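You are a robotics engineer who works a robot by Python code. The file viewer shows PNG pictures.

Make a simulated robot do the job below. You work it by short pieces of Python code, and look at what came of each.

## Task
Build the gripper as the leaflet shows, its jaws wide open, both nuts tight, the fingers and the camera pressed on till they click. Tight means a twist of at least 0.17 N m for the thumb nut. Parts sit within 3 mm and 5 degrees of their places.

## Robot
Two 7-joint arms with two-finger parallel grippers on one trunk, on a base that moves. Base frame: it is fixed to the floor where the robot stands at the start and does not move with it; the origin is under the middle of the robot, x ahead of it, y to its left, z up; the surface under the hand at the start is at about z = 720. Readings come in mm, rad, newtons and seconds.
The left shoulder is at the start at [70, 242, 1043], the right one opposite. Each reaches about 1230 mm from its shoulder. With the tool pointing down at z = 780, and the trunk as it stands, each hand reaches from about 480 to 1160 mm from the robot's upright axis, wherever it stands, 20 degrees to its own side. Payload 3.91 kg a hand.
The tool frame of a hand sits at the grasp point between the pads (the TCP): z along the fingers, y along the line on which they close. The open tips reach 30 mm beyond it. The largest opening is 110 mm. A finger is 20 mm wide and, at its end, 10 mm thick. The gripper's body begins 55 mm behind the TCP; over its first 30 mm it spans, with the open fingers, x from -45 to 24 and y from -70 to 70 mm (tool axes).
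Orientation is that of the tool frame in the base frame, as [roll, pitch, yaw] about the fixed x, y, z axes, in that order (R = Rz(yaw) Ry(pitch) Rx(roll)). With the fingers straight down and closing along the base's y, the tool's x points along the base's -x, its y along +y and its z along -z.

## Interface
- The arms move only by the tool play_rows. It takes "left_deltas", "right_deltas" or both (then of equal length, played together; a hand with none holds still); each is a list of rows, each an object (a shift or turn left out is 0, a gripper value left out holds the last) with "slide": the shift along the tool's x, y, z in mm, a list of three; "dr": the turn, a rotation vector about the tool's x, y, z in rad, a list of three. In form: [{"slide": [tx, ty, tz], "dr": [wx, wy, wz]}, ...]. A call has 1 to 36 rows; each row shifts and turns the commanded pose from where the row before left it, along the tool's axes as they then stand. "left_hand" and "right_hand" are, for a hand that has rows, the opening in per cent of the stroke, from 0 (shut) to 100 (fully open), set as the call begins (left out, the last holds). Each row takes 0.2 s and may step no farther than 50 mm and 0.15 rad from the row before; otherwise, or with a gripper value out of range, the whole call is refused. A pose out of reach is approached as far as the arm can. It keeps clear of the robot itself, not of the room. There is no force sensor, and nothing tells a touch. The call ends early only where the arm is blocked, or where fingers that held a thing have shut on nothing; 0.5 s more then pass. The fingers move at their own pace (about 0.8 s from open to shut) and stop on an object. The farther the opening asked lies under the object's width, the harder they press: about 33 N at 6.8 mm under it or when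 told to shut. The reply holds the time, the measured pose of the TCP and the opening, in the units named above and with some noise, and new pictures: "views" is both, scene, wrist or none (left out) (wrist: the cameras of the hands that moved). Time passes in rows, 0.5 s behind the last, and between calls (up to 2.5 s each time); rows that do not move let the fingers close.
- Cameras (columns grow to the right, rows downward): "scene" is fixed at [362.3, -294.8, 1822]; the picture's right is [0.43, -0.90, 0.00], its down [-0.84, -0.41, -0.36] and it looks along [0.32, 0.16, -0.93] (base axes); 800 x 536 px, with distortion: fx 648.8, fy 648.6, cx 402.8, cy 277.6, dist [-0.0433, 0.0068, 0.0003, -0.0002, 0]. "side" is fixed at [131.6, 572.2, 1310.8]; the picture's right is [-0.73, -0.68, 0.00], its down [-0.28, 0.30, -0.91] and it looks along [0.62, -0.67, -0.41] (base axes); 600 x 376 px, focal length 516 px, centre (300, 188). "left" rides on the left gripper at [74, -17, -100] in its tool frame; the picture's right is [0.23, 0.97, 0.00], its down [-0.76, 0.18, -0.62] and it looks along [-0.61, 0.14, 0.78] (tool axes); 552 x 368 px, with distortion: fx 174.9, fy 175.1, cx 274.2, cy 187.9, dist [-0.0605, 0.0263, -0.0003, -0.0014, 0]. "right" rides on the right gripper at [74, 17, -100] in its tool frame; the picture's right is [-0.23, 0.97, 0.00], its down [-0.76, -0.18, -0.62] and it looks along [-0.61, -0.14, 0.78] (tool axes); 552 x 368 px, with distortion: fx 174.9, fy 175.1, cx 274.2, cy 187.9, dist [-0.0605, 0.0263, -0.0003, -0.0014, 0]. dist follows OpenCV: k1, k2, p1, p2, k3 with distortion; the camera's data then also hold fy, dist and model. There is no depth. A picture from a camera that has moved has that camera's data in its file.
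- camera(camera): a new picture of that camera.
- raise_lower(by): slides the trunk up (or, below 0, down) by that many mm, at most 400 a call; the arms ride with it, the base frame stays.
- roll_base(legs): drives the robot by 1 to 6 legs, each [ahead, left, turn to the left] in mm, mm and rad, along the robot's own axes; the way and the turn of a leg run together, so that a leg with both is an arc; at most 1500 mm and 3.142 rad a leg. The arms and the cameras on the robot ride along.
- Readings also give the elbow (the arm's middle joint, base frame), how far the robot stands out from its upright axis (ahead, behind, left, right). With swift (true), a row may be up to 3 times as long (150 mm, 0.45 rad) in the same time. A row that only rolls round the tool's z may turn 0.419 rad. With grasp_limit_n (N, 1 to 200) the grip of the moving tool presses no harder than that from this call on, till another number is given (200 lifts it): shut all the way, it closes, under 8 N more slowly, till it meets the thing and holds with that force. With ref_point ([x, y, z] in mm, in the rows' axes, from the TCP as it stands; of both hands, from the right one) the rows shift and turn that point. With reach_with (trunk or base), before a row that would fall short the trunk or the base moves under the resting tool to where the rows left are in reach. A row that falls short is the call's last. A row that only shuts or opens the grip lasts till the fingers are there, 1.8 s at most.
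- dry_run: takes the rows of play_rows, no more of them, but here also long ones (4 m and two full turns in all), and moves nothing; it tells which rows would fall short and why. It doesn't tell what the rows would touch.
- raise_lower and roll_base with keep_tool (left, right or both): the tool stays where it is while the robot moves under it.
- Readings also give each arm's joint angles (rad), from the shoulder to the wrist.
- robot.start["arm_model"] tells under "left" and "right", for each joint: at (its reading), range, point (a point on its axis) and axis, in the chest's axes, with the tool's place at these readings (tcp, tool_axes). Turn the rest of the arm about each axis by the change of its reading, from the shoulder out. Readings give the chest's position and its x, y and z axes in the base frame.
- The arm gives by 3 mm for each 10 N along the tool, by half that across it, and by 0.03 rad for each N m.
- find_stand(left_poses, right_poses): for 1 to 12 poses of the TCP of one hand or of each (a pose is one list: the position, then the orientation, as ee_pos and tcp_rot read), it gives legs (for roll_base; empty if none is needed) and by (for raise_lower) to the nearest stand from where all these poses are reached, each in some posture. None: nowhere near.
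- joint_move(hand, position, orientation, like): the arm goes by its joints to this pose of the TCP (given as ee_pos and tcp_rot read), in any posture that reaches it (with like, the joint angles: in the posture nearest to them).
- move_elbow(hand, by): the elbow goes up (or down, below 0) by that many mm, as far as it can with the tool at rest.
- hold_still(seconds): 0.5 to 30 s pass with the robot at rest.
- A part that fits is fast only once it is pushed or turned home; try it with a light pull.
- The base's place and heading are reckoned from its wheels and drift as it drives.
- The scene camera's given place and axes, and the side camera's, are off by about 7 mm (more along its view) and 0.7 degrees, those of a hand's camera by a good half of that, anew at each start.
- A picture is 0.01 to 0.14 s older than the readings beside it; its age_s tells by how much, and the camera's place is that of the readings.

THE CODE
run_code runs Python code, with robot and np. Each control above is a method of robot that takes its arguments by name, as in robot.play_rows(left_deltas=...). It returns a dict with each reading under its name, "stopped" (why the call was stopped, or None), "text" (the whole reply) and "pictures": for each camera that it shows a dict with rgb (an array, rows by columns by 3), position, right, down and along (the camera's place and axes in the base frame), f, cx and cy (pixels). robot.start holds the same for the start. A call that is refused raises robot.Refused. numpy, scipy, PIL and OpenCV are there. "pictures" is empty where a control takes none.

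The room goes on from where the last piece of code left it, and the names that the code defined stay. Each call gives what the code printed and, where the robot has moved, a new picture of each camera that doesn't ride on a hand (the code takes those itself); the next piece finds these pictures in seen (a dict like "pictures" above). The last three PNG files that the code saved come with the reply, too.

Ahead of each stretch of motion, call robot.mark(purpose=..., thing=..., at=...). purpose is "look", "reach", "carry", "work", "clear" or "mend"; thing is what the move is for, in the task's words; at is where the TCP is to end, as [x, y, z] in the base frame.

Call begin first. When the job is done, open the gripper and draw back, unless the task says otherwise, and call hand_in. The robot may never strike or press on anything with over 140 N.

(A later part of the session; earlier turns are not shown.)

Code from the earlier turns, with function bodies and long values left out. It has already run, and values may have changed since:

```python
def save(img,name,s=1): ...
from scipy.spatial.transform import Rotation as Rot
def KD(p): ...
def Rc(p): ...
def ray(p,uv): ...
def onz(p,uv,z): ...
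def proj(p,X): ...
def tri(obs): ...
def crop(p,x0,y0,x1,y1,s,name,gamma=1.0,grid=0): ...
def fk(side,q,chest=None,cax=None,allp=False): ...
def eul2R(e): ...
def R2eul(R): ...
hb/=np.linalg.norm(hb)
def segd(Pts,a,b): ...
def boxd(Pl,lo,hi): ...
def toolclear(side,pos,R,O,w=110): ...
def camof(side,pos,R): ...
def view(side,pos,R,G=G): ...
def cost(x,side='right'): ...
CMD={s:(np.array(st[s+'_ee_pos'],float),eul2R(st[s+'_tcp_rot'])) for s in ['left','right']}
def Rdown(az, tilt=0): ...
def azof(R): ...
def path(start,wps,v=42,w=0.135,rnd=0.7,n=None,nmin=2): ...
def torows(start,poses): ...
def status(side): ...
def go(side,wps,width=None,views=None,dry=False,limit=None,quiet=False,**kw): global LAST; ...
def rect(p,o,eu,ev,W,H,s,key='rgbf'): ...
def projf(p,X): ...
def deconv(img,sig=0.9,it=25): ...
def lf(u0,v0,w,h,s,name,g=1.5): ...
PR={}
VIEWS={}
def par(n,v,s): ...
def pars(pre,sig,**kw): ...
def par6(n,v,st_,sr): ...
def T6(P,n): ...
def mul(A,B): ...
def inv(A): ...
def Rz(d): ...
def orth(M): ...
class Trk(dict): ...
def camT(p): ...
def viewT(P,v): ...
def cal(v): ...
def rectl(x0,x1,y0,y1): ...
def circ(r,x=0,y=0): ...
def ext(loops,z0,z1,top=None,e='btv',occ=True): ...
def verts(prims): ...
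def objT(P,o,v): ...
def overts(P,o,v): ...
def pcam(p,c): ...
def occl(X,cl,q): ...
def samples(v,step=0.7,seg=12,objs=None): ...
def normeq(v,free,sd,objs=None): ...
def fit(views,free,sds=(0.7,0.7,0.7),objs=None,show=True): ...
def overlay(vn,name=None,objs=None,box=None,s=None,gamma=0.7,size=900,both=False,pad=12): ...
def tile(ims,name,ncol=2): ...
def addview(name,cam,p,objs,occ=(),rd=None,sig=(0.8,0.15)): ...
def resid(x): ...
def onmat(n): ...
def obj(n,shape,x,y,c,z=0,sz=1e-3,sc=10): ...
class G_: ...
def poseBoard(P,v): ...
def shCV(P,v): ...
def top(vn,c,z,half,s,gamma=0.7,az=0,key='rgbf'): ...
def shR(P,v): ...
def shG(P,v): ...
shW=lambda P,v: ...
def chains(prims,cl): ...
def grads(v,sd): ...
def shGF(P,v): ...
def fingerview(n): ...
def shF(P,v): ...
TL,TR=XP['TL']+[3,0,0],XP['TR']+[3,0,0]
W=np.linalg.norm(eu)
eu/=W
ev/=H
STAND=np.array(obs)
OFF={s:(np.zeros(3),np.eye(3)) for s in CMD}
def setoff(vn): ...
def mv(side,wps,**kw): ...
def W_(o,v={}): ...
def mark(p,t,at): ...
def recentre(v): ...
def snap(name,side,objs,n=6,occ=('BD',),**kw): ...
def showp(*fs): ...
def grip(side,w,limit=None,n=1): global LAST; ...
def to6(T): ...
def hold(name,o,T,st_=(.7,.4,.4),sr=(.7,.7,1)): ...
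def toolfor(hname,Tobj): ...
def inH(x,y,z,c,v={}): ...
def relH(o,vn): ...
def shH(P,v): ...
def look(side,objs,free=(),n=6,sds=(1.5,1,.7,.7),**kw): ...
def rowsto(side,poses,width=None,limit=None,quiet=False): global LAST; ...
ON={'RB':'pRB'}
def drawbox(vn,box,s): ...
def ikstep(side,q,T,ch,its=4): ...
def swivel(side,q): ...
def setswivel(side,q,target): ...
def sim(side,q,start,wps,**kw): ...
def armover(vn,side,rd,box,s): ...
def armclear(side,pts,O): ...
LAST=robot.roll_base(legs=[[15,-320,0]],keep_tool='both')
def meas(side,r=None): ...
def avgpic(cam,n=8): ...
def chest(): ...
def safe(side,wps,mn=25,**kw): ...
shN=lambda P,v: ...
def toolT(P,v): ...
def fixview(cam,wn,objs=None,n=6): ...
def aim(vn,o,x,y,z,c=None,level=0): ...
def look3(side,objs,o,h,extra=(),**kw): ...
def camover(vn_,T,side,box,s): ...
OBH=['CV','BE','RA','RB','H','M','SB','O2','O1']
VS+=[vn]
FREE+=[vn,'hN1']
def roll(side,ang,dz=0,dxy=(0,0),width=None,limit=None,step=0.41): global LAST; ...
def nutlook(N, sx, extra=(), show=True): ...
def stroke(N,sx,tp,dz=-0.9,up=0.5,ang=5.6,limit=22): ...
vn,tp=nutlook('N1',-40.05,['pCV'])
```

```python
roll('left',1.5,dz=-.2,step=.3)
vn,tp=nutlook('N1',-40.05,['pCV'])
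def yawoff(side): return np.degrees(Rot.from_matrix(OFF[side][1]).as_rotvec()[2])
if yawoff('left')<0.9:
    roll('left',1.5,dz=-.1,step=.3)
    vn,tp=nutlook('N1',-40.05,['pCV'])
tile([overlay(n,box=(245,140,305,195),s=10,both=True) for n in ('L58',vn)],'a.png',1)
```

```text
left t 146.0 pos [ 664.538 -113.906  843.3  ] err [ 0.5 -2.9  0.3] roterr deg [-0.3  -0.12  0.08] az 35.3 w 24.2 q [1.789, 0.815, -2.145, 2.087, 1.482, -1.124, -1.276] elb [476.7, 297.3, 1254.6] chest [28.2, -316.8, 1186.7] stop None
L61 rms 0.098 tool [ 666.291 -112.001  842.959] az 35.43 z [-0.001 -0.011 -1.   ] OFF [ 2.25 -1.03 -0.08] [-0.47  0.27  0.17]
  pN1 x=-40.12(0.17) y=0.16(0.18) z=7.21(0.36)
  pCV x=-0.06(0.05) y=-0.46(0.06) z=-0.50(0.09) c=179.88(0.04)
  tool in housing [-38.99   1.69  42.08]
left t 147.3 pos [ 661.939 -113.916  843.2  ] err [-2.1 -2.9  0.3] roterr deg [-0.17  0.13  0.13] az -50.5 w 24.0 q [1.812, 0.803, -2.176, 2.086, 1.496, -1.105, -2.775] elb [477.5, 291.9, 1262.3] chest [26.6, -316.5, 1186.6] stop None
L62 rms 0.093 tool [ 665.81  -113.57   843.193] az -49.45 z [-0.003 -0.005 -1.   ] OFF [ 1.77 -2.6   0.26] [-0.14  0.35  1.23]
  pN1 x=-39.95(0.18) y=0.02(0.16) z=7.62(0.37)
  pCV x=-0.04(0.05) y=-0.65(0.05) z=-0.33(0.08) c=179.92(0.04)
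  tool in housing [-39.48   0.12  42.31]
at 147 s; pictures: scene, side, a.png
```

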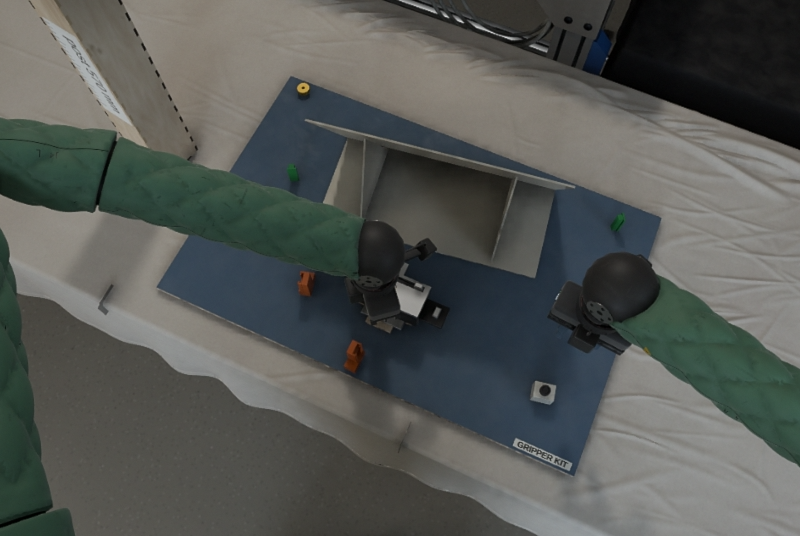

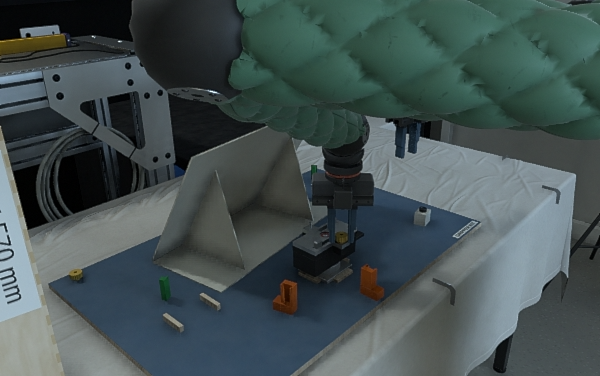

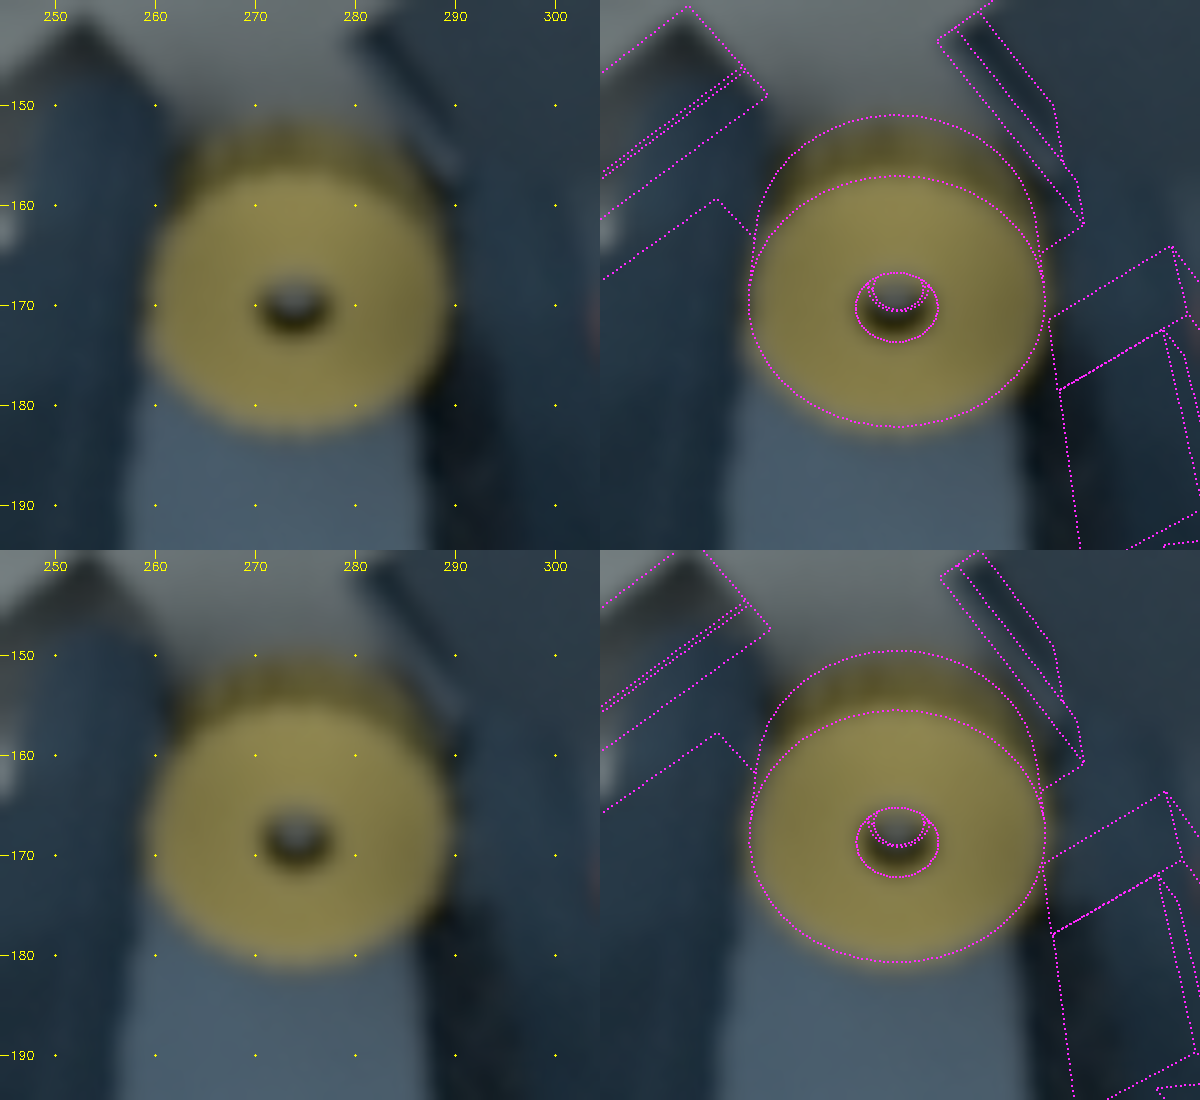

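```python
def hcheck(vn):
    sn=fixview('scene',vn);dn=fixview('side',vn);hs={k:PR[k] for k in PR if k.startswith('H.')}
    fit([vn,sn,dn],[vn,'H'],show=False);showp('H');setoff(vn);return hs
hs=hcheck(vn);print({k:round(x,2) for k,x in hs.items()})
a0=azof(toolT(PR,VIEWS[vn])[1]);c0=azof(VIEWS[vn]['T'][1])
grip('left',33)
vn,tp=nutlook('N1',-40.05);hcheck(vn);print('spring-back deg',a0-azof(toolT(PR,VIEWS[vn])[1]),c0-azof(VIEWS[vn]['T'][1]))
```

```text
H x=704.72(0.06) y=-113.33(0.08) z=70.81(0.06) c=0.31(0.03)
tool [ 665.116 -113.395  842.872] az -49.54 z [ 0.001 -0.005 -1.   ] OFF [ 1.08 -2.42 -0.06] [-0.15  0.15  1.14]
{'H.x': np.float64(705.29), 'H.y': np.float64(-113.44), 'H.z': np.float64(70.95), 'H.a': np.float64(0.0), 'H.b': np.float64(-0.0), 'H.c': np.float64(0.37)}
left t 147.9 pos [ 662.939 -113.912  843.   ] err [-1.1 -2.9  0.1] roterr deg [-0.21  0.1  -0.04] az -50.7 w 32.8 q [1.812, 0.801, -2.176, 2.086, 1.496, -1.107, -2.777] elb [477.5, 291.9, 1262.3] chest [26.6, -316.2, 1186.7] stop None
L63 rms 0.091 tool [ 665.154 -113.362  843.378] az -50.67 z [ 0.001 -0.006 -1.   ] OFF [ 1.12 -2.39  0.44] [-0.19  0.15  0.01]
  pN1 x=-39.93(0.16) y=-0.02(0.14) z=7.61(0.34)
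  tool in housing [-39.56   0.18  42.64]
  H x=704.72(0.06) y=-113.36(0.08) z=70.87(0.06) c=0.31(0.03)
tool [ 665.162 -113.395  843.423] az -50.66 z [ 0.001 -0.006 -1.   ] OFF [ 1.12 -2.42  0.49] [-0.19  0.15  0.02]
spring-back deg 1.12063411415118 0.07897923342773794
at 148 s; pictures: scene, side
```

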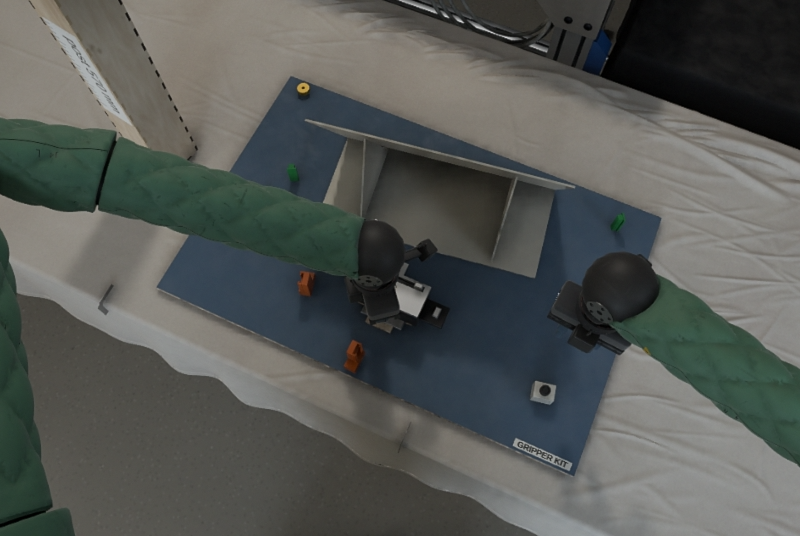

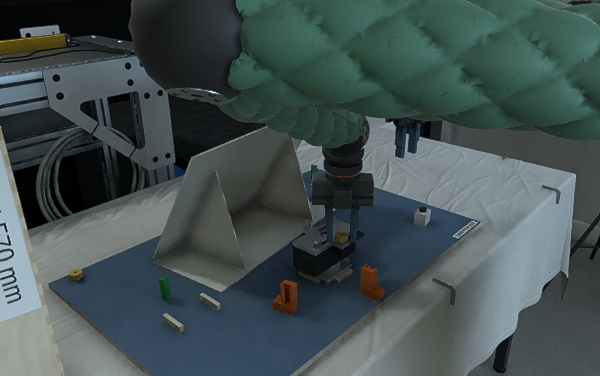

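```python
par6('H0',[hs['H.'+k] for k in 'xyzabc'],[10,10,4],[1e-3,1e-3,10])
for n in VS: VIEWS[n]['at']={'H':'H0'}
FREE[FREE.index('H')]='H0'
def Rl(side,az):
    R=OFF[side][1]@CMD[side][1];return R@Rot.from_rotvec([0,0,np.radians(azof(R)-az)]).as_matrix()
def torows(start,poses):
    rows=[];p,R=start
    for p2,R2_ in poses:
        dr=Rot.from_matrix(R.T@R2_).as_rotvec();dr[abs(dr)<1e-9]=0
        rows.append(dict(slide=(R.T@(p2-p)).tolist(),dr=dr.tolist()));p,R=p2,R2_
    return rows
p0=CMD['left'][0]+OFF['left'][0];OFF['left']=(OFF['left'][0],np.eye(3));L_=lambda a:Rl('left',a)
t=W_('N2')[0]+[0,0,34.5]
wp=[(p0+[0,0,28],L_(-50),18),([680,0,890],L_(30)),([725,140,885],L_(115)),([810,216,880],L_(140)),([950,222,865],L_(140)),(t+[-8,-2,60],Rdown(140)),(t+[0,0,23],Rdown(140),25)]
safe('left',wp,w=.33);mark('reach','thumb nut',t);mv('left',wp,w=.33,width=37)
vn=look('left',['M','N2'],sds=(2.5,2,1.5,1,.7,.7));print(t)
overlay(vn,'a.png',box=(100,40,452,240),s=4)
```

```text
22 rows, clear [45. 79. 89. 39.] margins [1.05 0.95 0.36 0.42 0.87 0.77 0.22] q7 end -0.75
Traceback (most recent call last):
  File "code72", line 16, in <module>
    safe('left',wp,w=.33);mark('reach','thumb nut',t);mv('left',wp,w=.33,width=37)
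                                                      ~~^^^^^^^^^^^^^^^^^^^^^^^^^^
  File "code15", line 14, in mv
    return go(side,[(np.array(a[0],float)-OFF[side][0],OFF[side][1].T@a[1])+tuple(a[2:]) for a in wps],**kw)
  File "code6", line 42, in go
    LAST=robot.play_rows(**a);CMD[side]=poses[-1];LOG.append(LAST)
Refused: row 3 steps farther than a row can; nothing moved
at 148 s; pictures: scene, side
```

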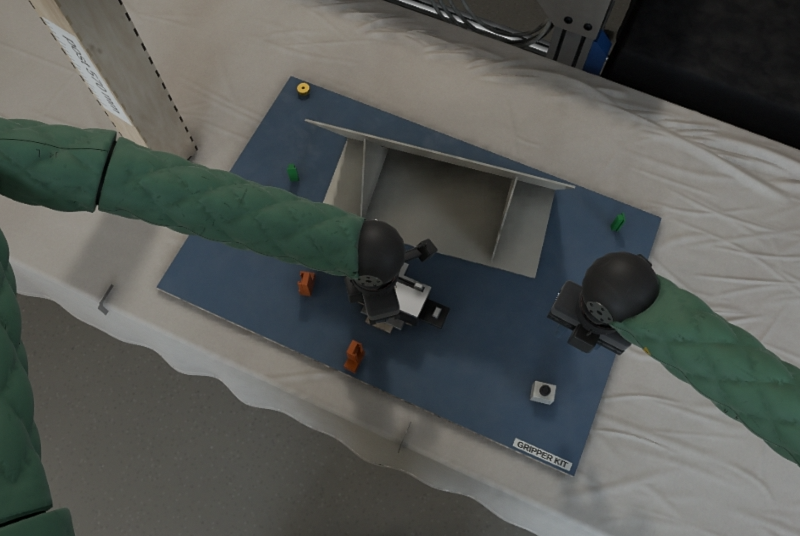

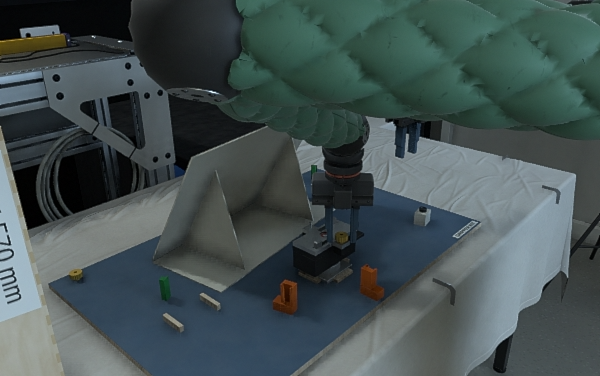

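```python
wp=[(p0+[0,0,28],L_(-38),18),([675,0,890],L_(25)),([705,140,885],L_(80)),([810,214,880],L_(105)),([950,222,865],L_(128)),(t+[-8,-2,60],Rdown(140)),(t+[0,0,23],Rdown(140),25)]
safe('left',wp,w=.143);mark('reach','thumb nut',t);mv('left',wp,w=.143,width=37)
vn=look('left',['M','N2'],sds=(2.5,2,1.5,1,.7,.7));print(t)
overlay(vn,'a.png',box=(100,40,452,240),s=4)
```

```text
28 rows, clear [45. 81. 66. 38.] margins [1.05 0.94 0.36 0.42 0.85 0.77 0.27] q7 end -0.75
left t 154.0 pos [1045.178  241.058  786.5  ] err [ 0.4 -3.7 -0.4] roterr deg [-0.36  0.16 -0.38] az 139.6 w 36.7 q [1.48, 0.565, -1.977, 0.579, 1.923, -1.253, -0.733] elb [557.7, 190.1, 1133.5] chest [31.1, -314.5, 1187.8] stop None
L64 rms 0.088 tool [1044.726  241.839  786.516] az 139.76 z [-0.002 -0.008 -1.   ] OFF [-0.04 -2.93 -0.42] [-0.44  0.13 -0.24]
[1045.893  242.341  764.428]
at 154 s; pictures: scene, side, a.png
```

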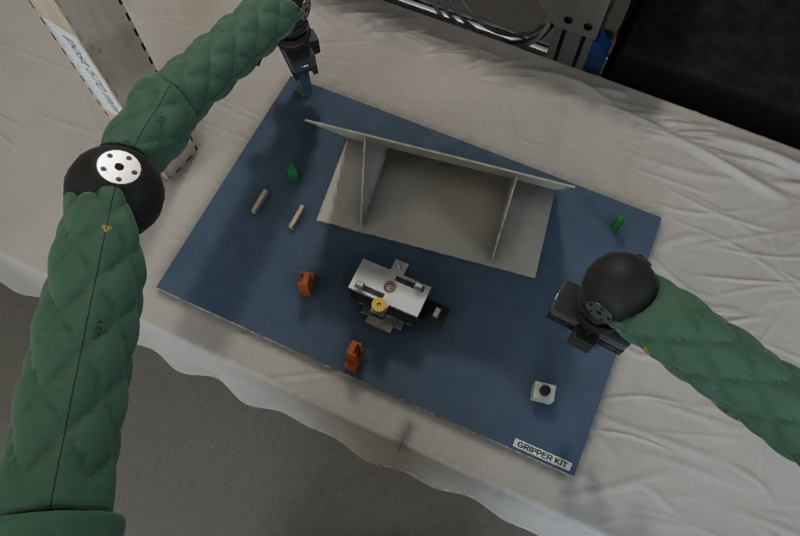

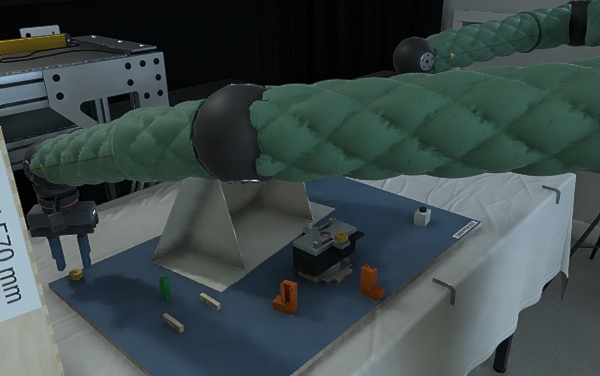

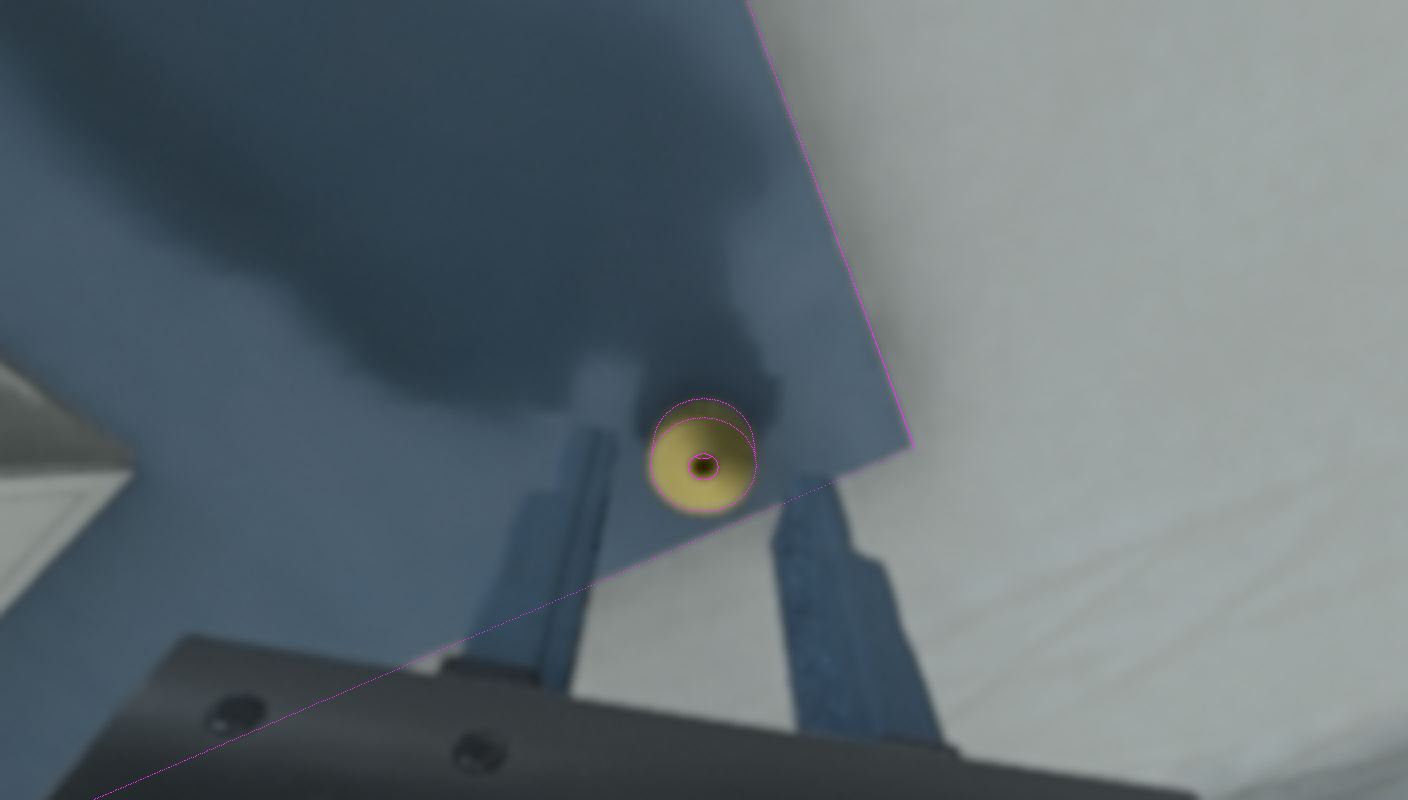

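```python
snap('S6','scene',['H','CV','RA','RB','BE','N1'],n=8,on=ON);snap('D6','side',['H','CV','RA','RB','BE','N1'],n=8,on=ON);fit(['S6','D6'],['H','pN1','pCV'])
fine=np.array([TR+eu*u+ev*v+hb*4 for u in np.linspace(0,W,120) for v in np.linspace(0,120,25)])
print('turn clearance',min(toolclear('left',inH(40,0,47,0)[0],Rdown(a),np.vstack([fine,STAND]),33) for a in range(0,360,5)))
Rg=Rdown(140);mv('left',[(t+[0,0,12],Rg,10),(t,Rg)],v=12)
vn=look('left',['M','N2']);print(t)
grip('left',0,limit=22);hold('hN2','N2',toolT(PR,VIEWS[vn]),st_=(1,.4,.5),sr=(.3,.3,1e-3));par('hN2.y',-.25,.4)
assert 21<LAST['left_gripper_width']<26
vn=look('left',['M','N2'],['hN2'],held={'N2':'hN2'})
Th=toolfor('hN2',inH(40,0,26,130));Th=(Th[0],Rdown(270))
OFF['left']=(np.array([-.5,-2.3,0.4]),np.eye(3));pc=CMD['left'][0]+OFF['left'][0]
wp=[(pc+[-3,-1,45],Rg,25),([950,222,860],Rdown(145)),([810,216,880],Rdown(170)),([712,130,888],Rdown(205)),([720,-20,890],Rdown(250)),(Th[0]+[-3,12,28],Th[1]),(Th[0]+[0,0,14],Th[1],20),(Th[0],Th[1],10)]
safe('left',wp,w=.143);mark('carry','thumb nut',Th[0]-[0,0,14]);mv('left',wp,w=.143)
OBH=['CV','BE','RA','RB','H','M','SB','O2','O1','N1']
vn=look3('left',OBH+['N2'],'N2','hN2',sds=(2.5,2,1.5,1,.7,.7))
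overlay(vn,'a.png',objs=['CV','RA','RB','H','BE','N1','N2'],both=True,size=900)
```

```text
rms {'S6': 0.094, 'D6': 0.104} last step 0.01 pCV.z
  H x=704.58(0.10) y=-113.12(0.11) z=70.81(0.14) a=-0.00(0.00) b=-0.00(0.00) c=0.35(0.10)
  pN1 x=-39.89(0.15) y=0.03(0.15) z=7.97(0.25) a=-0.00(0.00) b=0.00(0.00) c=0.00(0.00)
  pCV x=0.09(0.12) y=-0.72(0.13) z=-0.03(0.18) a=-0.00(0.00) b=-0.00(0.00) c=179.88(0.12)
turn clearance 20.17340728755478
left t 155.2 pos [1044.671  242.956  763.7  ] err [-1.3 -2.3 -1.2] roterr deg [-0.26  0.12  0.07] az 140.3 w 36.7 q [1.443, 0.543, -1.963, 0.531, 1.915, -1.237, -0.744] elb [563.3, 175.5, 1114.5] chest [31.4, -314.7, 1187.8] stop None
L65 rms 0.093 tool [1046.02   242.197  763.736] az 140.27 z [ 0.     0.004 -1.   ] OFF [ 0.08 -3.07 -1.12] [-0.23  0.12  0.03]
[1045.893  242.341  764.428]
left t 156.4 pos [1047.071  242.966  763.7  ] err [ 1.1 -2.3 -1.2] roterr deg [0.03 0.11 0.01] az 140.3 w 24.3 q [1.443, 0.538, -1.963, 0.522, 1.913, -1.241, -0.745] elb [563.8, 172.9, 1111.4] chest [31.1, -314.8, 1187.8] stop None
hN2 [   0.114    0.074  -33.808    0.175    0.129 -140.267]
L66 rms 0.091 tool [1046.755  242.475  764.264] az 140.30 z [-0.001  0.005 -1.   ] OFF [ 0.82 -2.79 -0.59] [-0.17  0.16  0.06]
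  hN2 x=0.26(0.25) y=-0.28(0.15) z=-34.44(0.39) a=0.19(0.30) b=0.14(0.29)
24 rows, clear [44. 73. 83. 28.] margins [1.08 0.96 0.4  0.53 0.95 0.76 0.32] q7 end 2.69
left t 161.6 pos [ 744.031 -111.9    862.2  ] err [-1.4 -1.7  1.4] roterr deg [-0.06 -0.15 -0.14] az -90.1 w 24.3 q [1.778, 0.759, -2.091, 1.909, 1.583, -1.161, 2.676] elb [496.7, 276.4, 1257.0] chest [28.2, -316.3, 1185.6] stop None
L67 rms 0.091 tool [ 745.009 -113.338  860.834] az -90.06 z [ 0.    -0.001 -1.   ] OFF [-0.46 -3.12  0.06] [-0.07 -0.02 -0.06]
  hN2 x=0.51(0.26) y=-0.26(0.13) z=-34.02(0.41) a=0.21(0.29) b=0.12(0.29)
   N2 in housing frame [ 40.18  -1.02  26.08   0.04  -0.22 129.32]
   with fixed cameras [ 40.18  -1.04  26.12   0.04  -0.22 129.32]
  hN2 x=0.52(0.24) y=-0.25(0.13) z=-33.98(0.37) a=0.20(0.29) b=0.12(0.29)
tool [ 745.01  -113.339  860.835] az -90.06 z [ 0.    -0.001 -1.   ] OFF [-0.46 -3.12  0.06] [-0.07 -0.02 -0.06]
at 162 s; pictures: scene, side, a.png
```

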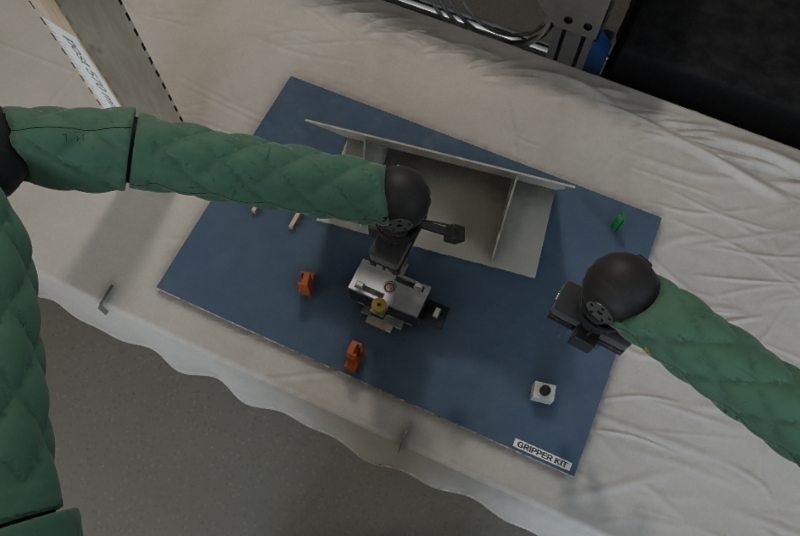

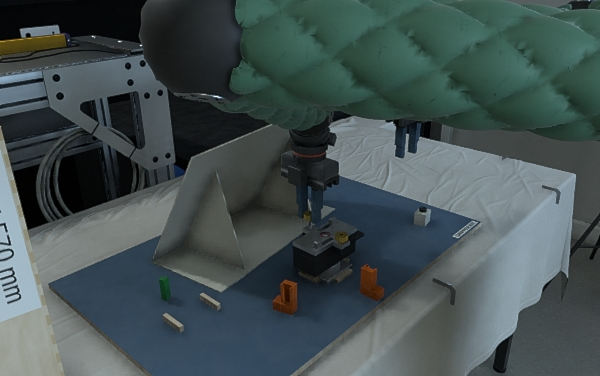

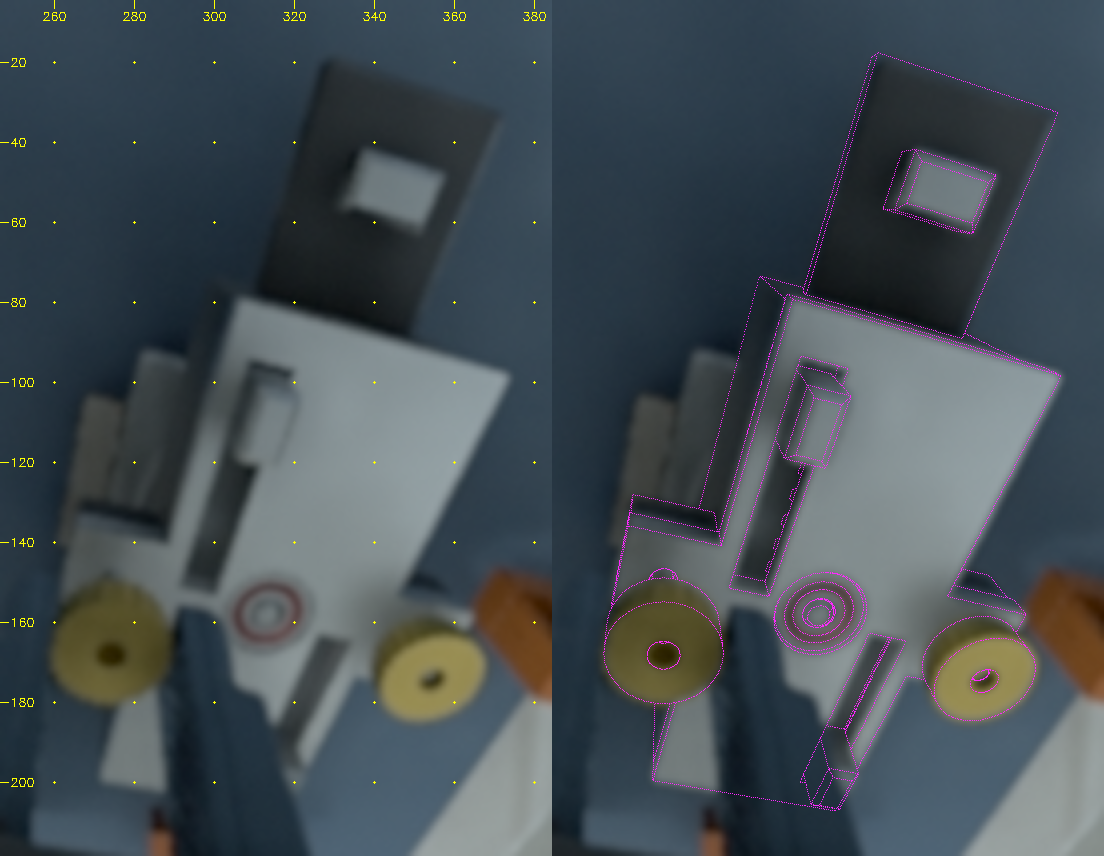

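```python
rowsto('left',[aim(vn,'N2',40.05,0,z,129.3+dc) for z,dc in ((24,3),(22,6),(21,7))])
vn=look('left',OBH+['N2'],['hN2'],held={'N2':'hN2'},on=ON)
x=relH('N2',vn)
if np.hypot(x[0]-40.05,x[1])<1.2:
    rowsto('left',[aim(vn,'N2',40.05+.2*(x[0]-40.05),.2*x[1],z) for z in (20.6,19,17,15.5)])
    vn=look('left',OBH+['N2'],['hN2'],held={'N2':'hN2'},on=ON)
    if relH('N2',vn)[2]<17.8:
        rowsto('left',[aim(vn,'N2',40.05,0,z) for z in (14.5,12,10.5)])
        vn=look('left',OBH+['N2'],['hN2'],held={'N2':'hN2'},on=ON)
print([l for l in LAST['text'].split('\n') if 'allow' in l])
```

```text
left t 162.6 pos [ 744.523 -109.799  856.2  ] err [-0.7 -0.6  0.5] roterr deg [-0.23  0.01 -0.19] az -83.2 w 24.3 q [1.778, 0.757, -2.1, 1.904, 1.587, -1.152, 2.791] elb [494.7, 271.8, 1252.2] chest [28.1, -316.2, 1185.3] stop None
L68 rms 0.092 tool [ 745.246 -111.372  856.197] az -83.28 z [-0.002 -0.004 -1.   ] OFF [-0.01 -2.21  0.55] [-0.2   0.08 -0.26]
  hN2 x=0.59(0.26) y=-0.21(0.13) z=-33.94(0.41) a=0.18(0.29) b=0.11(0.29)
   N2 in housing frame [ 40.48   0.76  21.53  -0.07  -0.09 136.1 ]
left t 163.8 pos [ 744.632 -112.098  849.   ] err [-0.3 -2.3 -0.6] roterr deg [-0.25  0.12 -0.3 ] az -83.3 w 24.3 q [1.768, 0.754, -2.101, 1.901, 1.58, -1.147, 2.793] elb [497.6, 275.1, 1248.9] chest [28.1, -316.4, 1185.3] stop None
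L69 rms 0.094 tool [ 745.439 -112.419  850.061] az -83.21 z [-0.003 -0.004 -1.   ] OFF [ 0.52 -2.65  0.44] [-0.23  0.19 -0.19]
  hN2 x=0.45(0.27) y=-0.28(0.14) z=-34.09(0.41) a=0.19(0.29) b=0.13(0.29)
   N2 in housing frame [ 40.52  -0.17  15.25  -0.08   0.02 136.17]
left t 164.6 pos [ 745.232 -112.096  846.6  ] err [ 0.8 -2.5  1.7] roterr deg [-0.35 -0.01 -0.3 ] az -83.3 w 24.3 q [1.765, 0.756, -2.101, 1.901, 1.574, -1.143, 2.794] elb [497.7, 273.8, 1248.7] chest [27.8, -316.4, 1185.4] stop None
L70 rms 0.097 tool [ 744.741 -112.414  847.3  ] az -83.32 z [-0.    -0.003 -1.   ] OFF [ 0.3  -2.81  2.42] [-0.17  0.   -0.31]
  hN2 x=0.66(0.27) y=-0.29(0.14) z=-34.23(0.42) a=0.17(0.29) b=0.07(0.29)
   N2 in housing frame [ 39.95  -0.33  12.34  -0.08  -0.15 136.06]
["left joints allow a turn about the tool's z of: [5.76, -0.175]"]
at 165 s; pictures: scene, side
```

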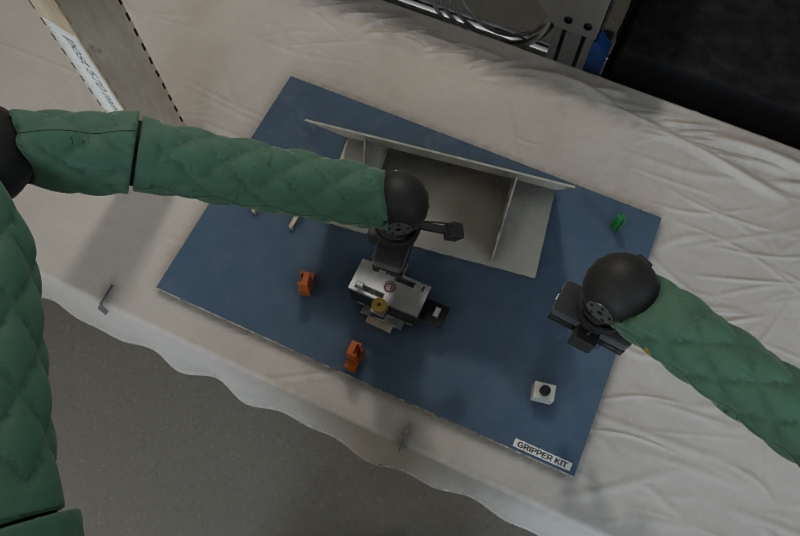

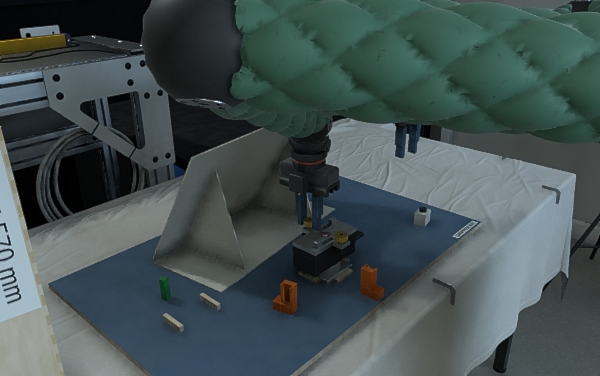

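```python
mark('work','thumb nut',CMD['left'][0])
roll('left',5.6,dz=-0.7,dxy=(0,-.2))
vn,tp=nutlook('N2',40.05)
```

```text
left t 167.9 pos [ 743.833 -112.301  845.3  ] err [-0.6 -2.5  1.1] roterr deg [-0.15  0.14  0.03] az -43.8 w 24.3 q [1.747, 0.759, -2.082, 1.899, 1.564, -1.157, -2.8] elb [496.1, 277.7, 1241.9] chest [27.7, -316.6, 1186.0] stop None
L71 rms 0.083 tool [ 744.764 -112.662  846.082] az -43.54 z [-0.002 -0.001 -1.   ] OFF [ 0.32 -2.86  1.9 ] [-0.07  0.11  0.33]
  pN2 x=40.05(0.20) y=-0.05(0.15) z=11.26(0.39)
  tool in housing [40.19  0.21 45.35]
at 168 s; pictures: scene, side
```

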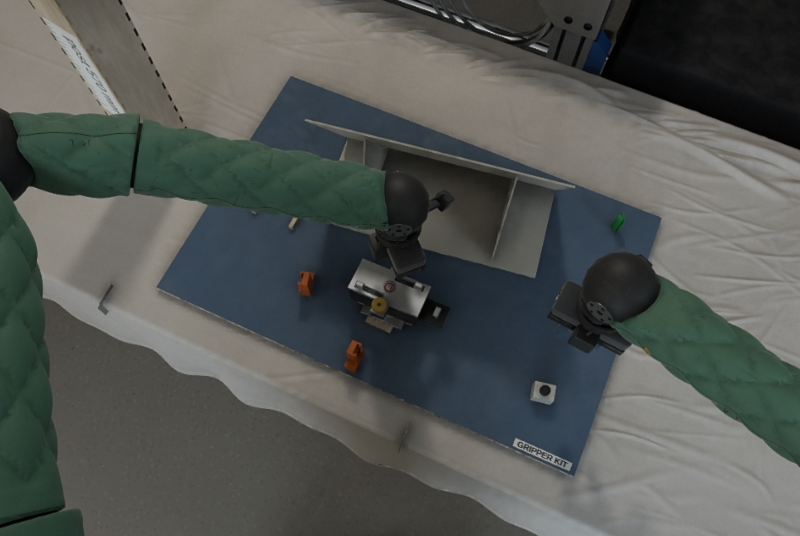

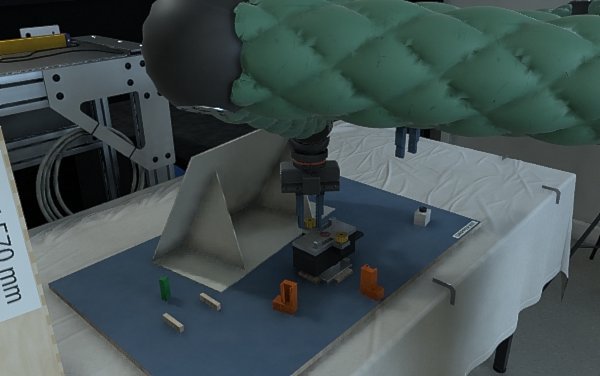

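```python
for i in range(3):
    z0=PR['pN2.z'];vn,tp=stroke('N2',40.05,tp,up=0.6)
    if z0-PR['pN2.z']<0.5 or yawoff('left')>0.95: break
```

```text
left t 168.8 pos [ 742.936 -113.005  844.   ] err [-1.5 -3.2 -0.2] roterr deg [-0.15  0.14 -0.25] az -44.1 w 33.1 q [1.745, 0.759, -2.082, 1.901, 1.56, -1.155, -2.803] elb [497.4, 270.7, 1241.2] chest [28.1, -316.3, 1186.0] stop None
left t 172.4 pos [ 743.628 -111.102  844.1  ] err [-0.7 -1.2 -0.7] roterr deg [ 0.19 -0.13  0.1 ] az -82.9 w 33.1 q [1.765, 0.75, -2.107, 1.901, 1.567, -1.141, 2.805] elb [501.6, 273.4, 1249.0] chest [28.2, -316.2, 1185.8] stop None
L72 rms 0.1 tool [ 744.601 -112.347  844.504] az -83.03 z [ 0.001  0.002 -1.   ] OFF [ 0.22 -2.44 -0.27] [ 0.14 -0.07 -0.01]
  pN2 x=39.83(0.10) y=0.05(0.21) z=11.02(0.37)
  tool in housing [40.03  0.52 43.77]
left t 173.3 pos [ 743.529 -111.402  843.8  ] err [-0.8 -1.5 -1. ] roterr deg [ 0.19 -0.13  0.1 ] az -82.9 w 23.6 q [1.765, 0.75, -2.107, 1.901, 1.567, -1.141, 2.805] elb [502.2, 270.4, 1249.5] chest [28.0, -316.3, 1185.8] stop None
left t 176.6 pos [ 744.432 -111.999  844.1  ] err [ 0.  -1.9  0.2] roterr deg [-0.39  0.06 -0.31] az -44.2 w 23.6 q [1.747, 0.757, -2.086, 1.899, 1.564, -1.148, -2.805] elb [497.4, 277.2, 1240.4] chest [27.9, -316.6, 1185.8] stop None
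L73 rms 0.083 tool [ 745.273 -113.117  843.721] az -43.93 z [-0.001 -0.005 -1.   ] OFF [ 0.89 -3.   -0.16] [-0.31  0.03 -0.06]
  pN2 x=40.02(0.20) y=-0.07(0.15) z=10.31(0.39)
  tool in housing [40.69 -0.25 42.99]
left t 177.3 pos [ 744.631 -111.798  843.   ] err [ 0.2 -1.7 -0.9] roterr deg [-0.43  0.1  -0.31] az -44.2 w 32.7 q [1.745, 0.759, -2.086, 1.897, 1.564, -1.148, -2.81] elb [500.0, 276.0, 1241.8] chest [28.3, -316.1, 1185.8] stop None
left t 180.6 pos [ 745.128 -110.996  843.7  ] err [ 1.1 -1.  -0.8] roterr deg [-0.13  0.13  0.16] az -82.9 w 32.7 q [1.756, 0.754, -2.098, 1.899, 1.567, -1.145, 2.803] elb [500.1, 272.4, 1248.2] chest [28.2, -316.3, 1185.6] stop None
L74 rms 0.099 tool [ 744.475 -112.583  843.247] az -83.49 z [-0.002  0.001 -1.   ] OFF [ 0.41 -2.6  -1.23] [ 0.06  0.13 -0.47]
  pN2 x=39.77(0.10) y=-0.07(0.21) z=10.13(0.36)
  tool in housing [39.9   0.29 42.51]
left t 181.5 pos [ 745.328 -111.096  844.1  ] err [ 1.3 -1.1 -0.4] roterr deg [-0.08  0.2  -0.07] az -83.1 w 23.7 q [1.766, 0.749, -2.112, 1.897, 1.576, -1.136, 2.798] elb [499.9, 272.6, 1249.5] chest [27.9, -316.3, 1185.8] stop None
left t 184.8 pos [ 743.836 -113.201  842.6  ] err [-0.3 -3.1 -1. ] roterr deg [-0.19  0.02 -0.43] az -44.3 w 23.6 q [1.752, 0.754, -2.096, 1.897, 1.566, -1.143, -2.808] elb [502.0, 270.8, 1244.3] chest [28.0, -316.6, 1185.9] stop None
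L75 rms 0.084 tool [ 744.886 -112.885  842.37 ] az -43.86 z [-0.002 -0.003 -1.   ] OFF [ 0.76 -2.78 -1.21] [-0.15  0.12  0.01]
  pN2 x=39.99(0.20) y=-0.12(0.15) z=9.44(0.39)
  tool in housing [40.31 -0.02 41.64]
left t 185.5 pos [ 743.731 -111.702  840.3  ] err [-0.4 -1.6 -3.3] roterr deg [-0.27  0.26 -0.02] az -43.9 w 32.6 q [1.751, 0.756, -2.096, 1.899, 1.566, -1.143, -2.801] elb [497.2, 272.8, 1245.4] chest [28.4, -316.3, 1185.8] stop None
left t 188.8 pos [ 743.932 -112.001  842.6  ] err [-0.1 -1.9 -1.6] roterr deg [-0.1  -0.16  0.27] az -82.7 w 32.6 q [1.763, 0.75, -2.11, 1.899, 1.566, -1.136, 2.808] elb [498.5, 269.7, 1247.6] chest [28.5, -316.4, 1185.6] stop None
L76 rms 0.098 tool [ 745.319 -112.305  841.788] az -83.38 z [-0.002 -0.001 -1.   ] OFF [ 1.32 -2.21 -2.39] [-0.06  0.12 -0.36]
  pN2 x=39.80(0.10) y=-0.05(0.21) z=9.24(0.37)
  tool in housing [40.74  0.56 41.06]
left t 189.7 pos [ 743.833 -112.201  842.2  ] err [-0.2 -2.1 -2. ] roterr deg [-0.17 -0.05 -0.13] az -83.1 w 23.9 q [1.761, 0.75, -2.11, 1.899, 1.566, -1.136, 2.801] elb [497.3, 270.5, 1246.0] chest [28.5, -316.2, 1185.6] stop None
left t 193.0 pos [ 742.632 -112.006  840.6  ] err [-1.1 -1.7 -2.7] roterr deg [-0.23 -0.02 -0.37] az -44.2 w 23.9 q [1.744, 0.757, -2.087, 1.899, 1.557, -1.148, -2.803] elb [499.9, 274.4, 1240.6] chest [28.0, -316.4, 1186.0] stop None
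L77 rms 0.087 tool [ 744.268 -112.231  841.037] az -43.57 z [-0.002  0.002 -1.   ] OFF [ 0.55 -1.91 -2.24] [0.1  0.09 0.31]
  pN2 x=40.04(0.20) y=0.04(0.15) z=8.88(0.39)
  tool in housing [39.69  0.64 40.3 ]
at 193 s; pictures: scene, side
```

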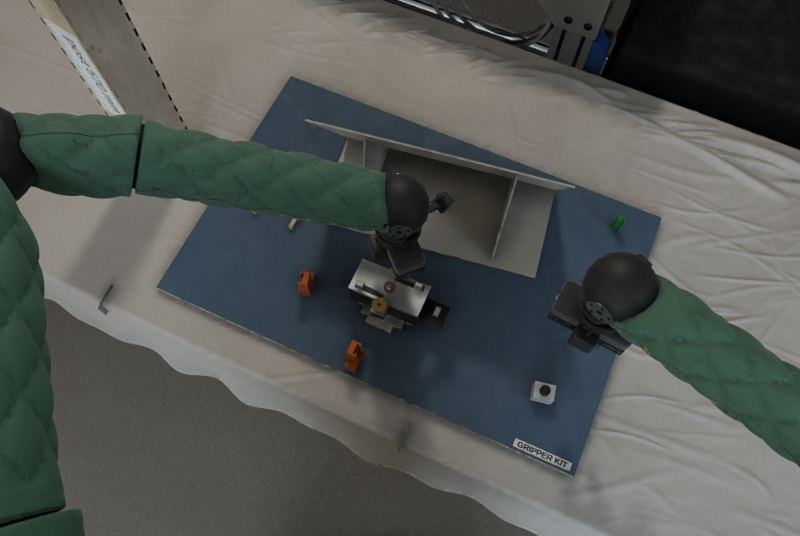

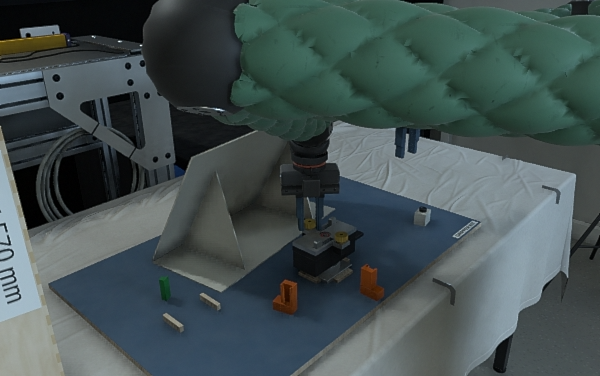

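```python
vn,tp=stroke('N2',40.05,tp,up=2.6,dz=-.6)
print(yawoff('left'))
```

```text
left t 193.5 pos [ 744.127 -110.8    839.8  ] err [ 0.4 -0.5 -3.5] roterr deg [-0.15  0.06 -0.14] az -44.0 w 33.1 q [1.744, 0.757, -2.087, 1.895, 1.56, -1.15, -2.803] elb [499.9, 274.4, 1240.6] chest [28.3, -316.3, 1185.9] stop None
left t 196.8 pos [ 744.833 -112.197  842.9  ] err [ 0.9 -1.6 -3. ] roterr deg [ 0.08  0.28 -0.07] az -83.1 w 32.9 q [1.756, 0.752, -2.098, 1.897, 1.569, -1.148, 2.8] elb [498.9, 271.2, 1245.4] chest [28.0, -315.9, 1185.7] stop None
L78 rms 0.101 tool [ 744.211 -112.525  843.536] az -83.62 z [-0.002  0.003 -1.   ] OFF [ 0.31 -1.89 -2.34] [ 0.15  0.12 -0.6 ]
  pN2 x=39.75(0.10) y=-0.05(0.21) z=8.61(0.37)
  tool in housing [39.63  0.35 42.8 ]
left t 197.7 pos [ 745.033 -112.197  843.2  ] err [ 1.1 -1.6 -2.7] roterr deg [ 0.18 -0.07  0.04] az -83.0 w 24.2 q [1.758, 0.752, -2.1, 1.901, 1.562, -1.148, 2.806] elb [498.9, 271.2, 1245.4] chest [28.2, -315.8, 1185.8] stop None
left t 201.2 pos [ 744.334 -112.599  842.9  ] err [ 0.3 -1.8 -2.4] roterr deg [-0.26 -0.14  0.09] az -43.8 w 24.1 q [1.74, 0.759, -2.082, 1.901, 1.552, -1.15, -2.793] elb [501.2, 273.6, 1242.1] chest [29.3, -316.4, 1190.7] stop None
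L79 rms 0.084 tool [ 744.51  -112.411  843.98 ] az -43.86 z [ 0.003 -0.005 -1.   ] OFF [ 0.44 -1.63 -1.3 ] [-0.27 -0.2   0.01]
  pN2 x=40.08(0.20) y=0.04(0.15) z=8.30(0.40)
  tool in housing [39.93  0.46 43.25]
0.0133834283326889
at 201 s; pictures: scene, side
```

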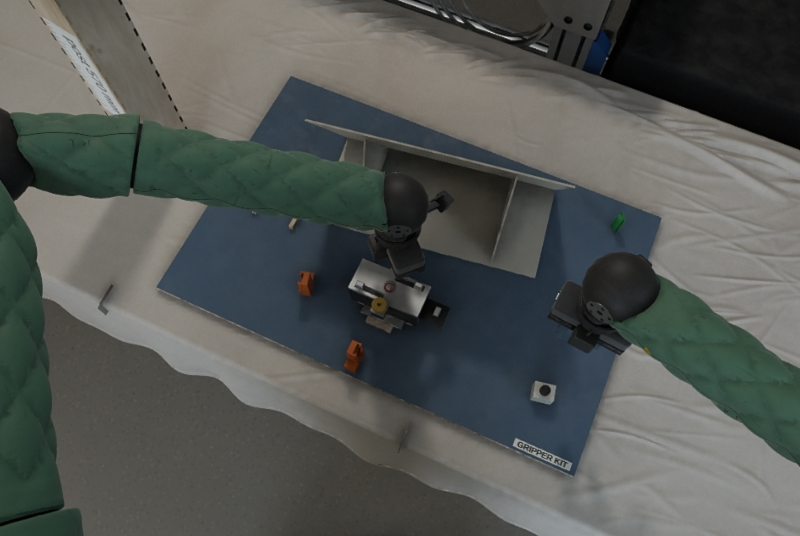

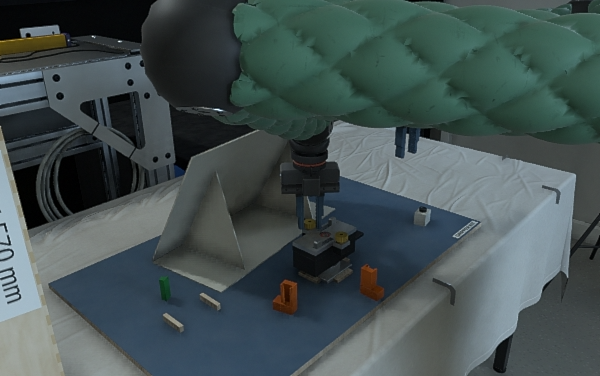

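```python
grip('left',33);roll('left',-3.9,dz=0.3,dxy=(0,-.2))
vn,tp=nutlook('N2',40.05,['pN1']);y0=yawoff('left')
grip('left',0,limit=22)
for a in (0.9,0.2,0.2):
    roll('left',a,dz=-.05,step=.25);vn,tp=nutlook('N2',40.05);print('twist deg',yawoff('left')-y0)
    if yawoff('left')-y0>1.1: break
```

```text
left t 202.3 pos [ 744.431 -111.899  842.7  ] err [ 0.4 -1.1 -2.6] roterr deg [-0.26 -0.14  0.09] az -43.8 w 33.0 q [1.74, 0.761, -2.082, 1.901, 1.552, -1.15, -2.796] elb [498.2, 274.3, 1239.9] chest [29.3, -316.2, 1190.6] stop None
left t 204.8 pos [ 745.133 -112.296  842.4  ] err [ 1.1 -1.3 -3.2] roterr deg [-0.09 -0.06  0.15] az 179.7 w 33.0 q [1.756, 0.756, -2.096, 1.901, 1.562, -1.145, 1.107] elb [499.9, 274.1, 1244.7] chest [28.3, -315.5, 1185.4] stop None
L80 rms 0.104 tool [ 743.456 -111.788  843.047] az 179.46 z [ 0.003 -0.001 -1.   ] OFF [-0.61 -0.81 -2.53] [-0.07 -0.16 -0.12]
  pN2 x=40.10(0.21) y=0.03(0.09) z=7.86(0.37)
  pN1 x=-39.82(0.04) y=-0.10(0.06) z=7.66(0.30)
  tool in housing [38.88  1.09 42.31]
left t 205.6 pos [ 744.43  -111.599  843.2  ] err [ 0.4 -0.6 -2.4] roterr deg [-0.21 -0.06  0.15] az 179.7 w 23.8 q [1.754, 0.756, -2.094, 1.901, 1.564, -1.145, 1.105] elb [499.9, 274.1, 1244.7] chest [28.3, -315.9, 1185.4] stop None
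left t 207.0 pos [ 743.533 -112.302  842.2  ] err [-0.5 -1.3 -3.3] roterr deg [-0.49  0.17 -0.03] az 128.0 w 24.2 q [1.752, 0.756, -2.094, 1.897, 1.569, -1.143, 0.197] elb [499.7, 272.7, 1244.1] chest [27.3, -315.2, 1185.3] stop None
L81 rms 0.107 tool [ 743.591 -111.235  842.747] az 128.02 z [-0.    -0.009 -1.   ] OFF [-0.48 -0.26 -2.78] [-0.51  0.01  0.01]
  pN2 x=40.29(0.19) y=0.12(0.18) z=7.44(0.38)
  tool in housing [39.02  1.64 42.01]
twist deg 0.12348371013238969
left t 207.9 pos [ 743.232 -112.104  842.2  ] err [-0.8 -1.1 -3.3] roterr deg [-0.32  0.    0.15] az 116.7 w 23.5 q [1.756, 0.756, -2.1, 1.901, 1.564, -1.14, 0.005] elb [497.8, 276.1, 1243.6] chest [27.2, -316.2, 1187.5] stop None
L82 rms 0.107 tool [ 743.268 -110.187  842.664] az 116.69 z [ 0.001 -0.006 -1.   ] OFF [-0.8   0.79 -2.81] [-0.35 -0.04  0.14]
  pN2 x=40.28(0.18) y=0.04(0.20) z=7.37(0.37)
  tool in housing [38.71  2.69 41.93]
twist deg 0.25525138496518596
left t 208.4 pos [ 743.633 -112.202  842.3  ] err [-0.4 -1.2 -3.1] roterr deg [-0.28  0.14  0.61] az 105.7 w 24.0 q [1.749, 0.757, -2.089, 1.899, 1.562, -1.147, -0.192] elb [496.7, 274.0, 1243.8] chest [27.3, -316.2, 1187.5] stop None
L83 rms 0.104 tool [ 743.69  -110.118  842.932] az 107.10 z [ 0.001 -0.004 -1.   ] OFF [-0.38  0.86 -2.5 ] [-0.26 -0.07  2.  ]
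  pN2 x=40.25(0.16) y=0.07(0.21) z=7.38(0.38)
  tool in housing [39.13  2.76 42.2 ]
twist deg 2.1206630846719214
at 208 s; pictures: scene, side
```

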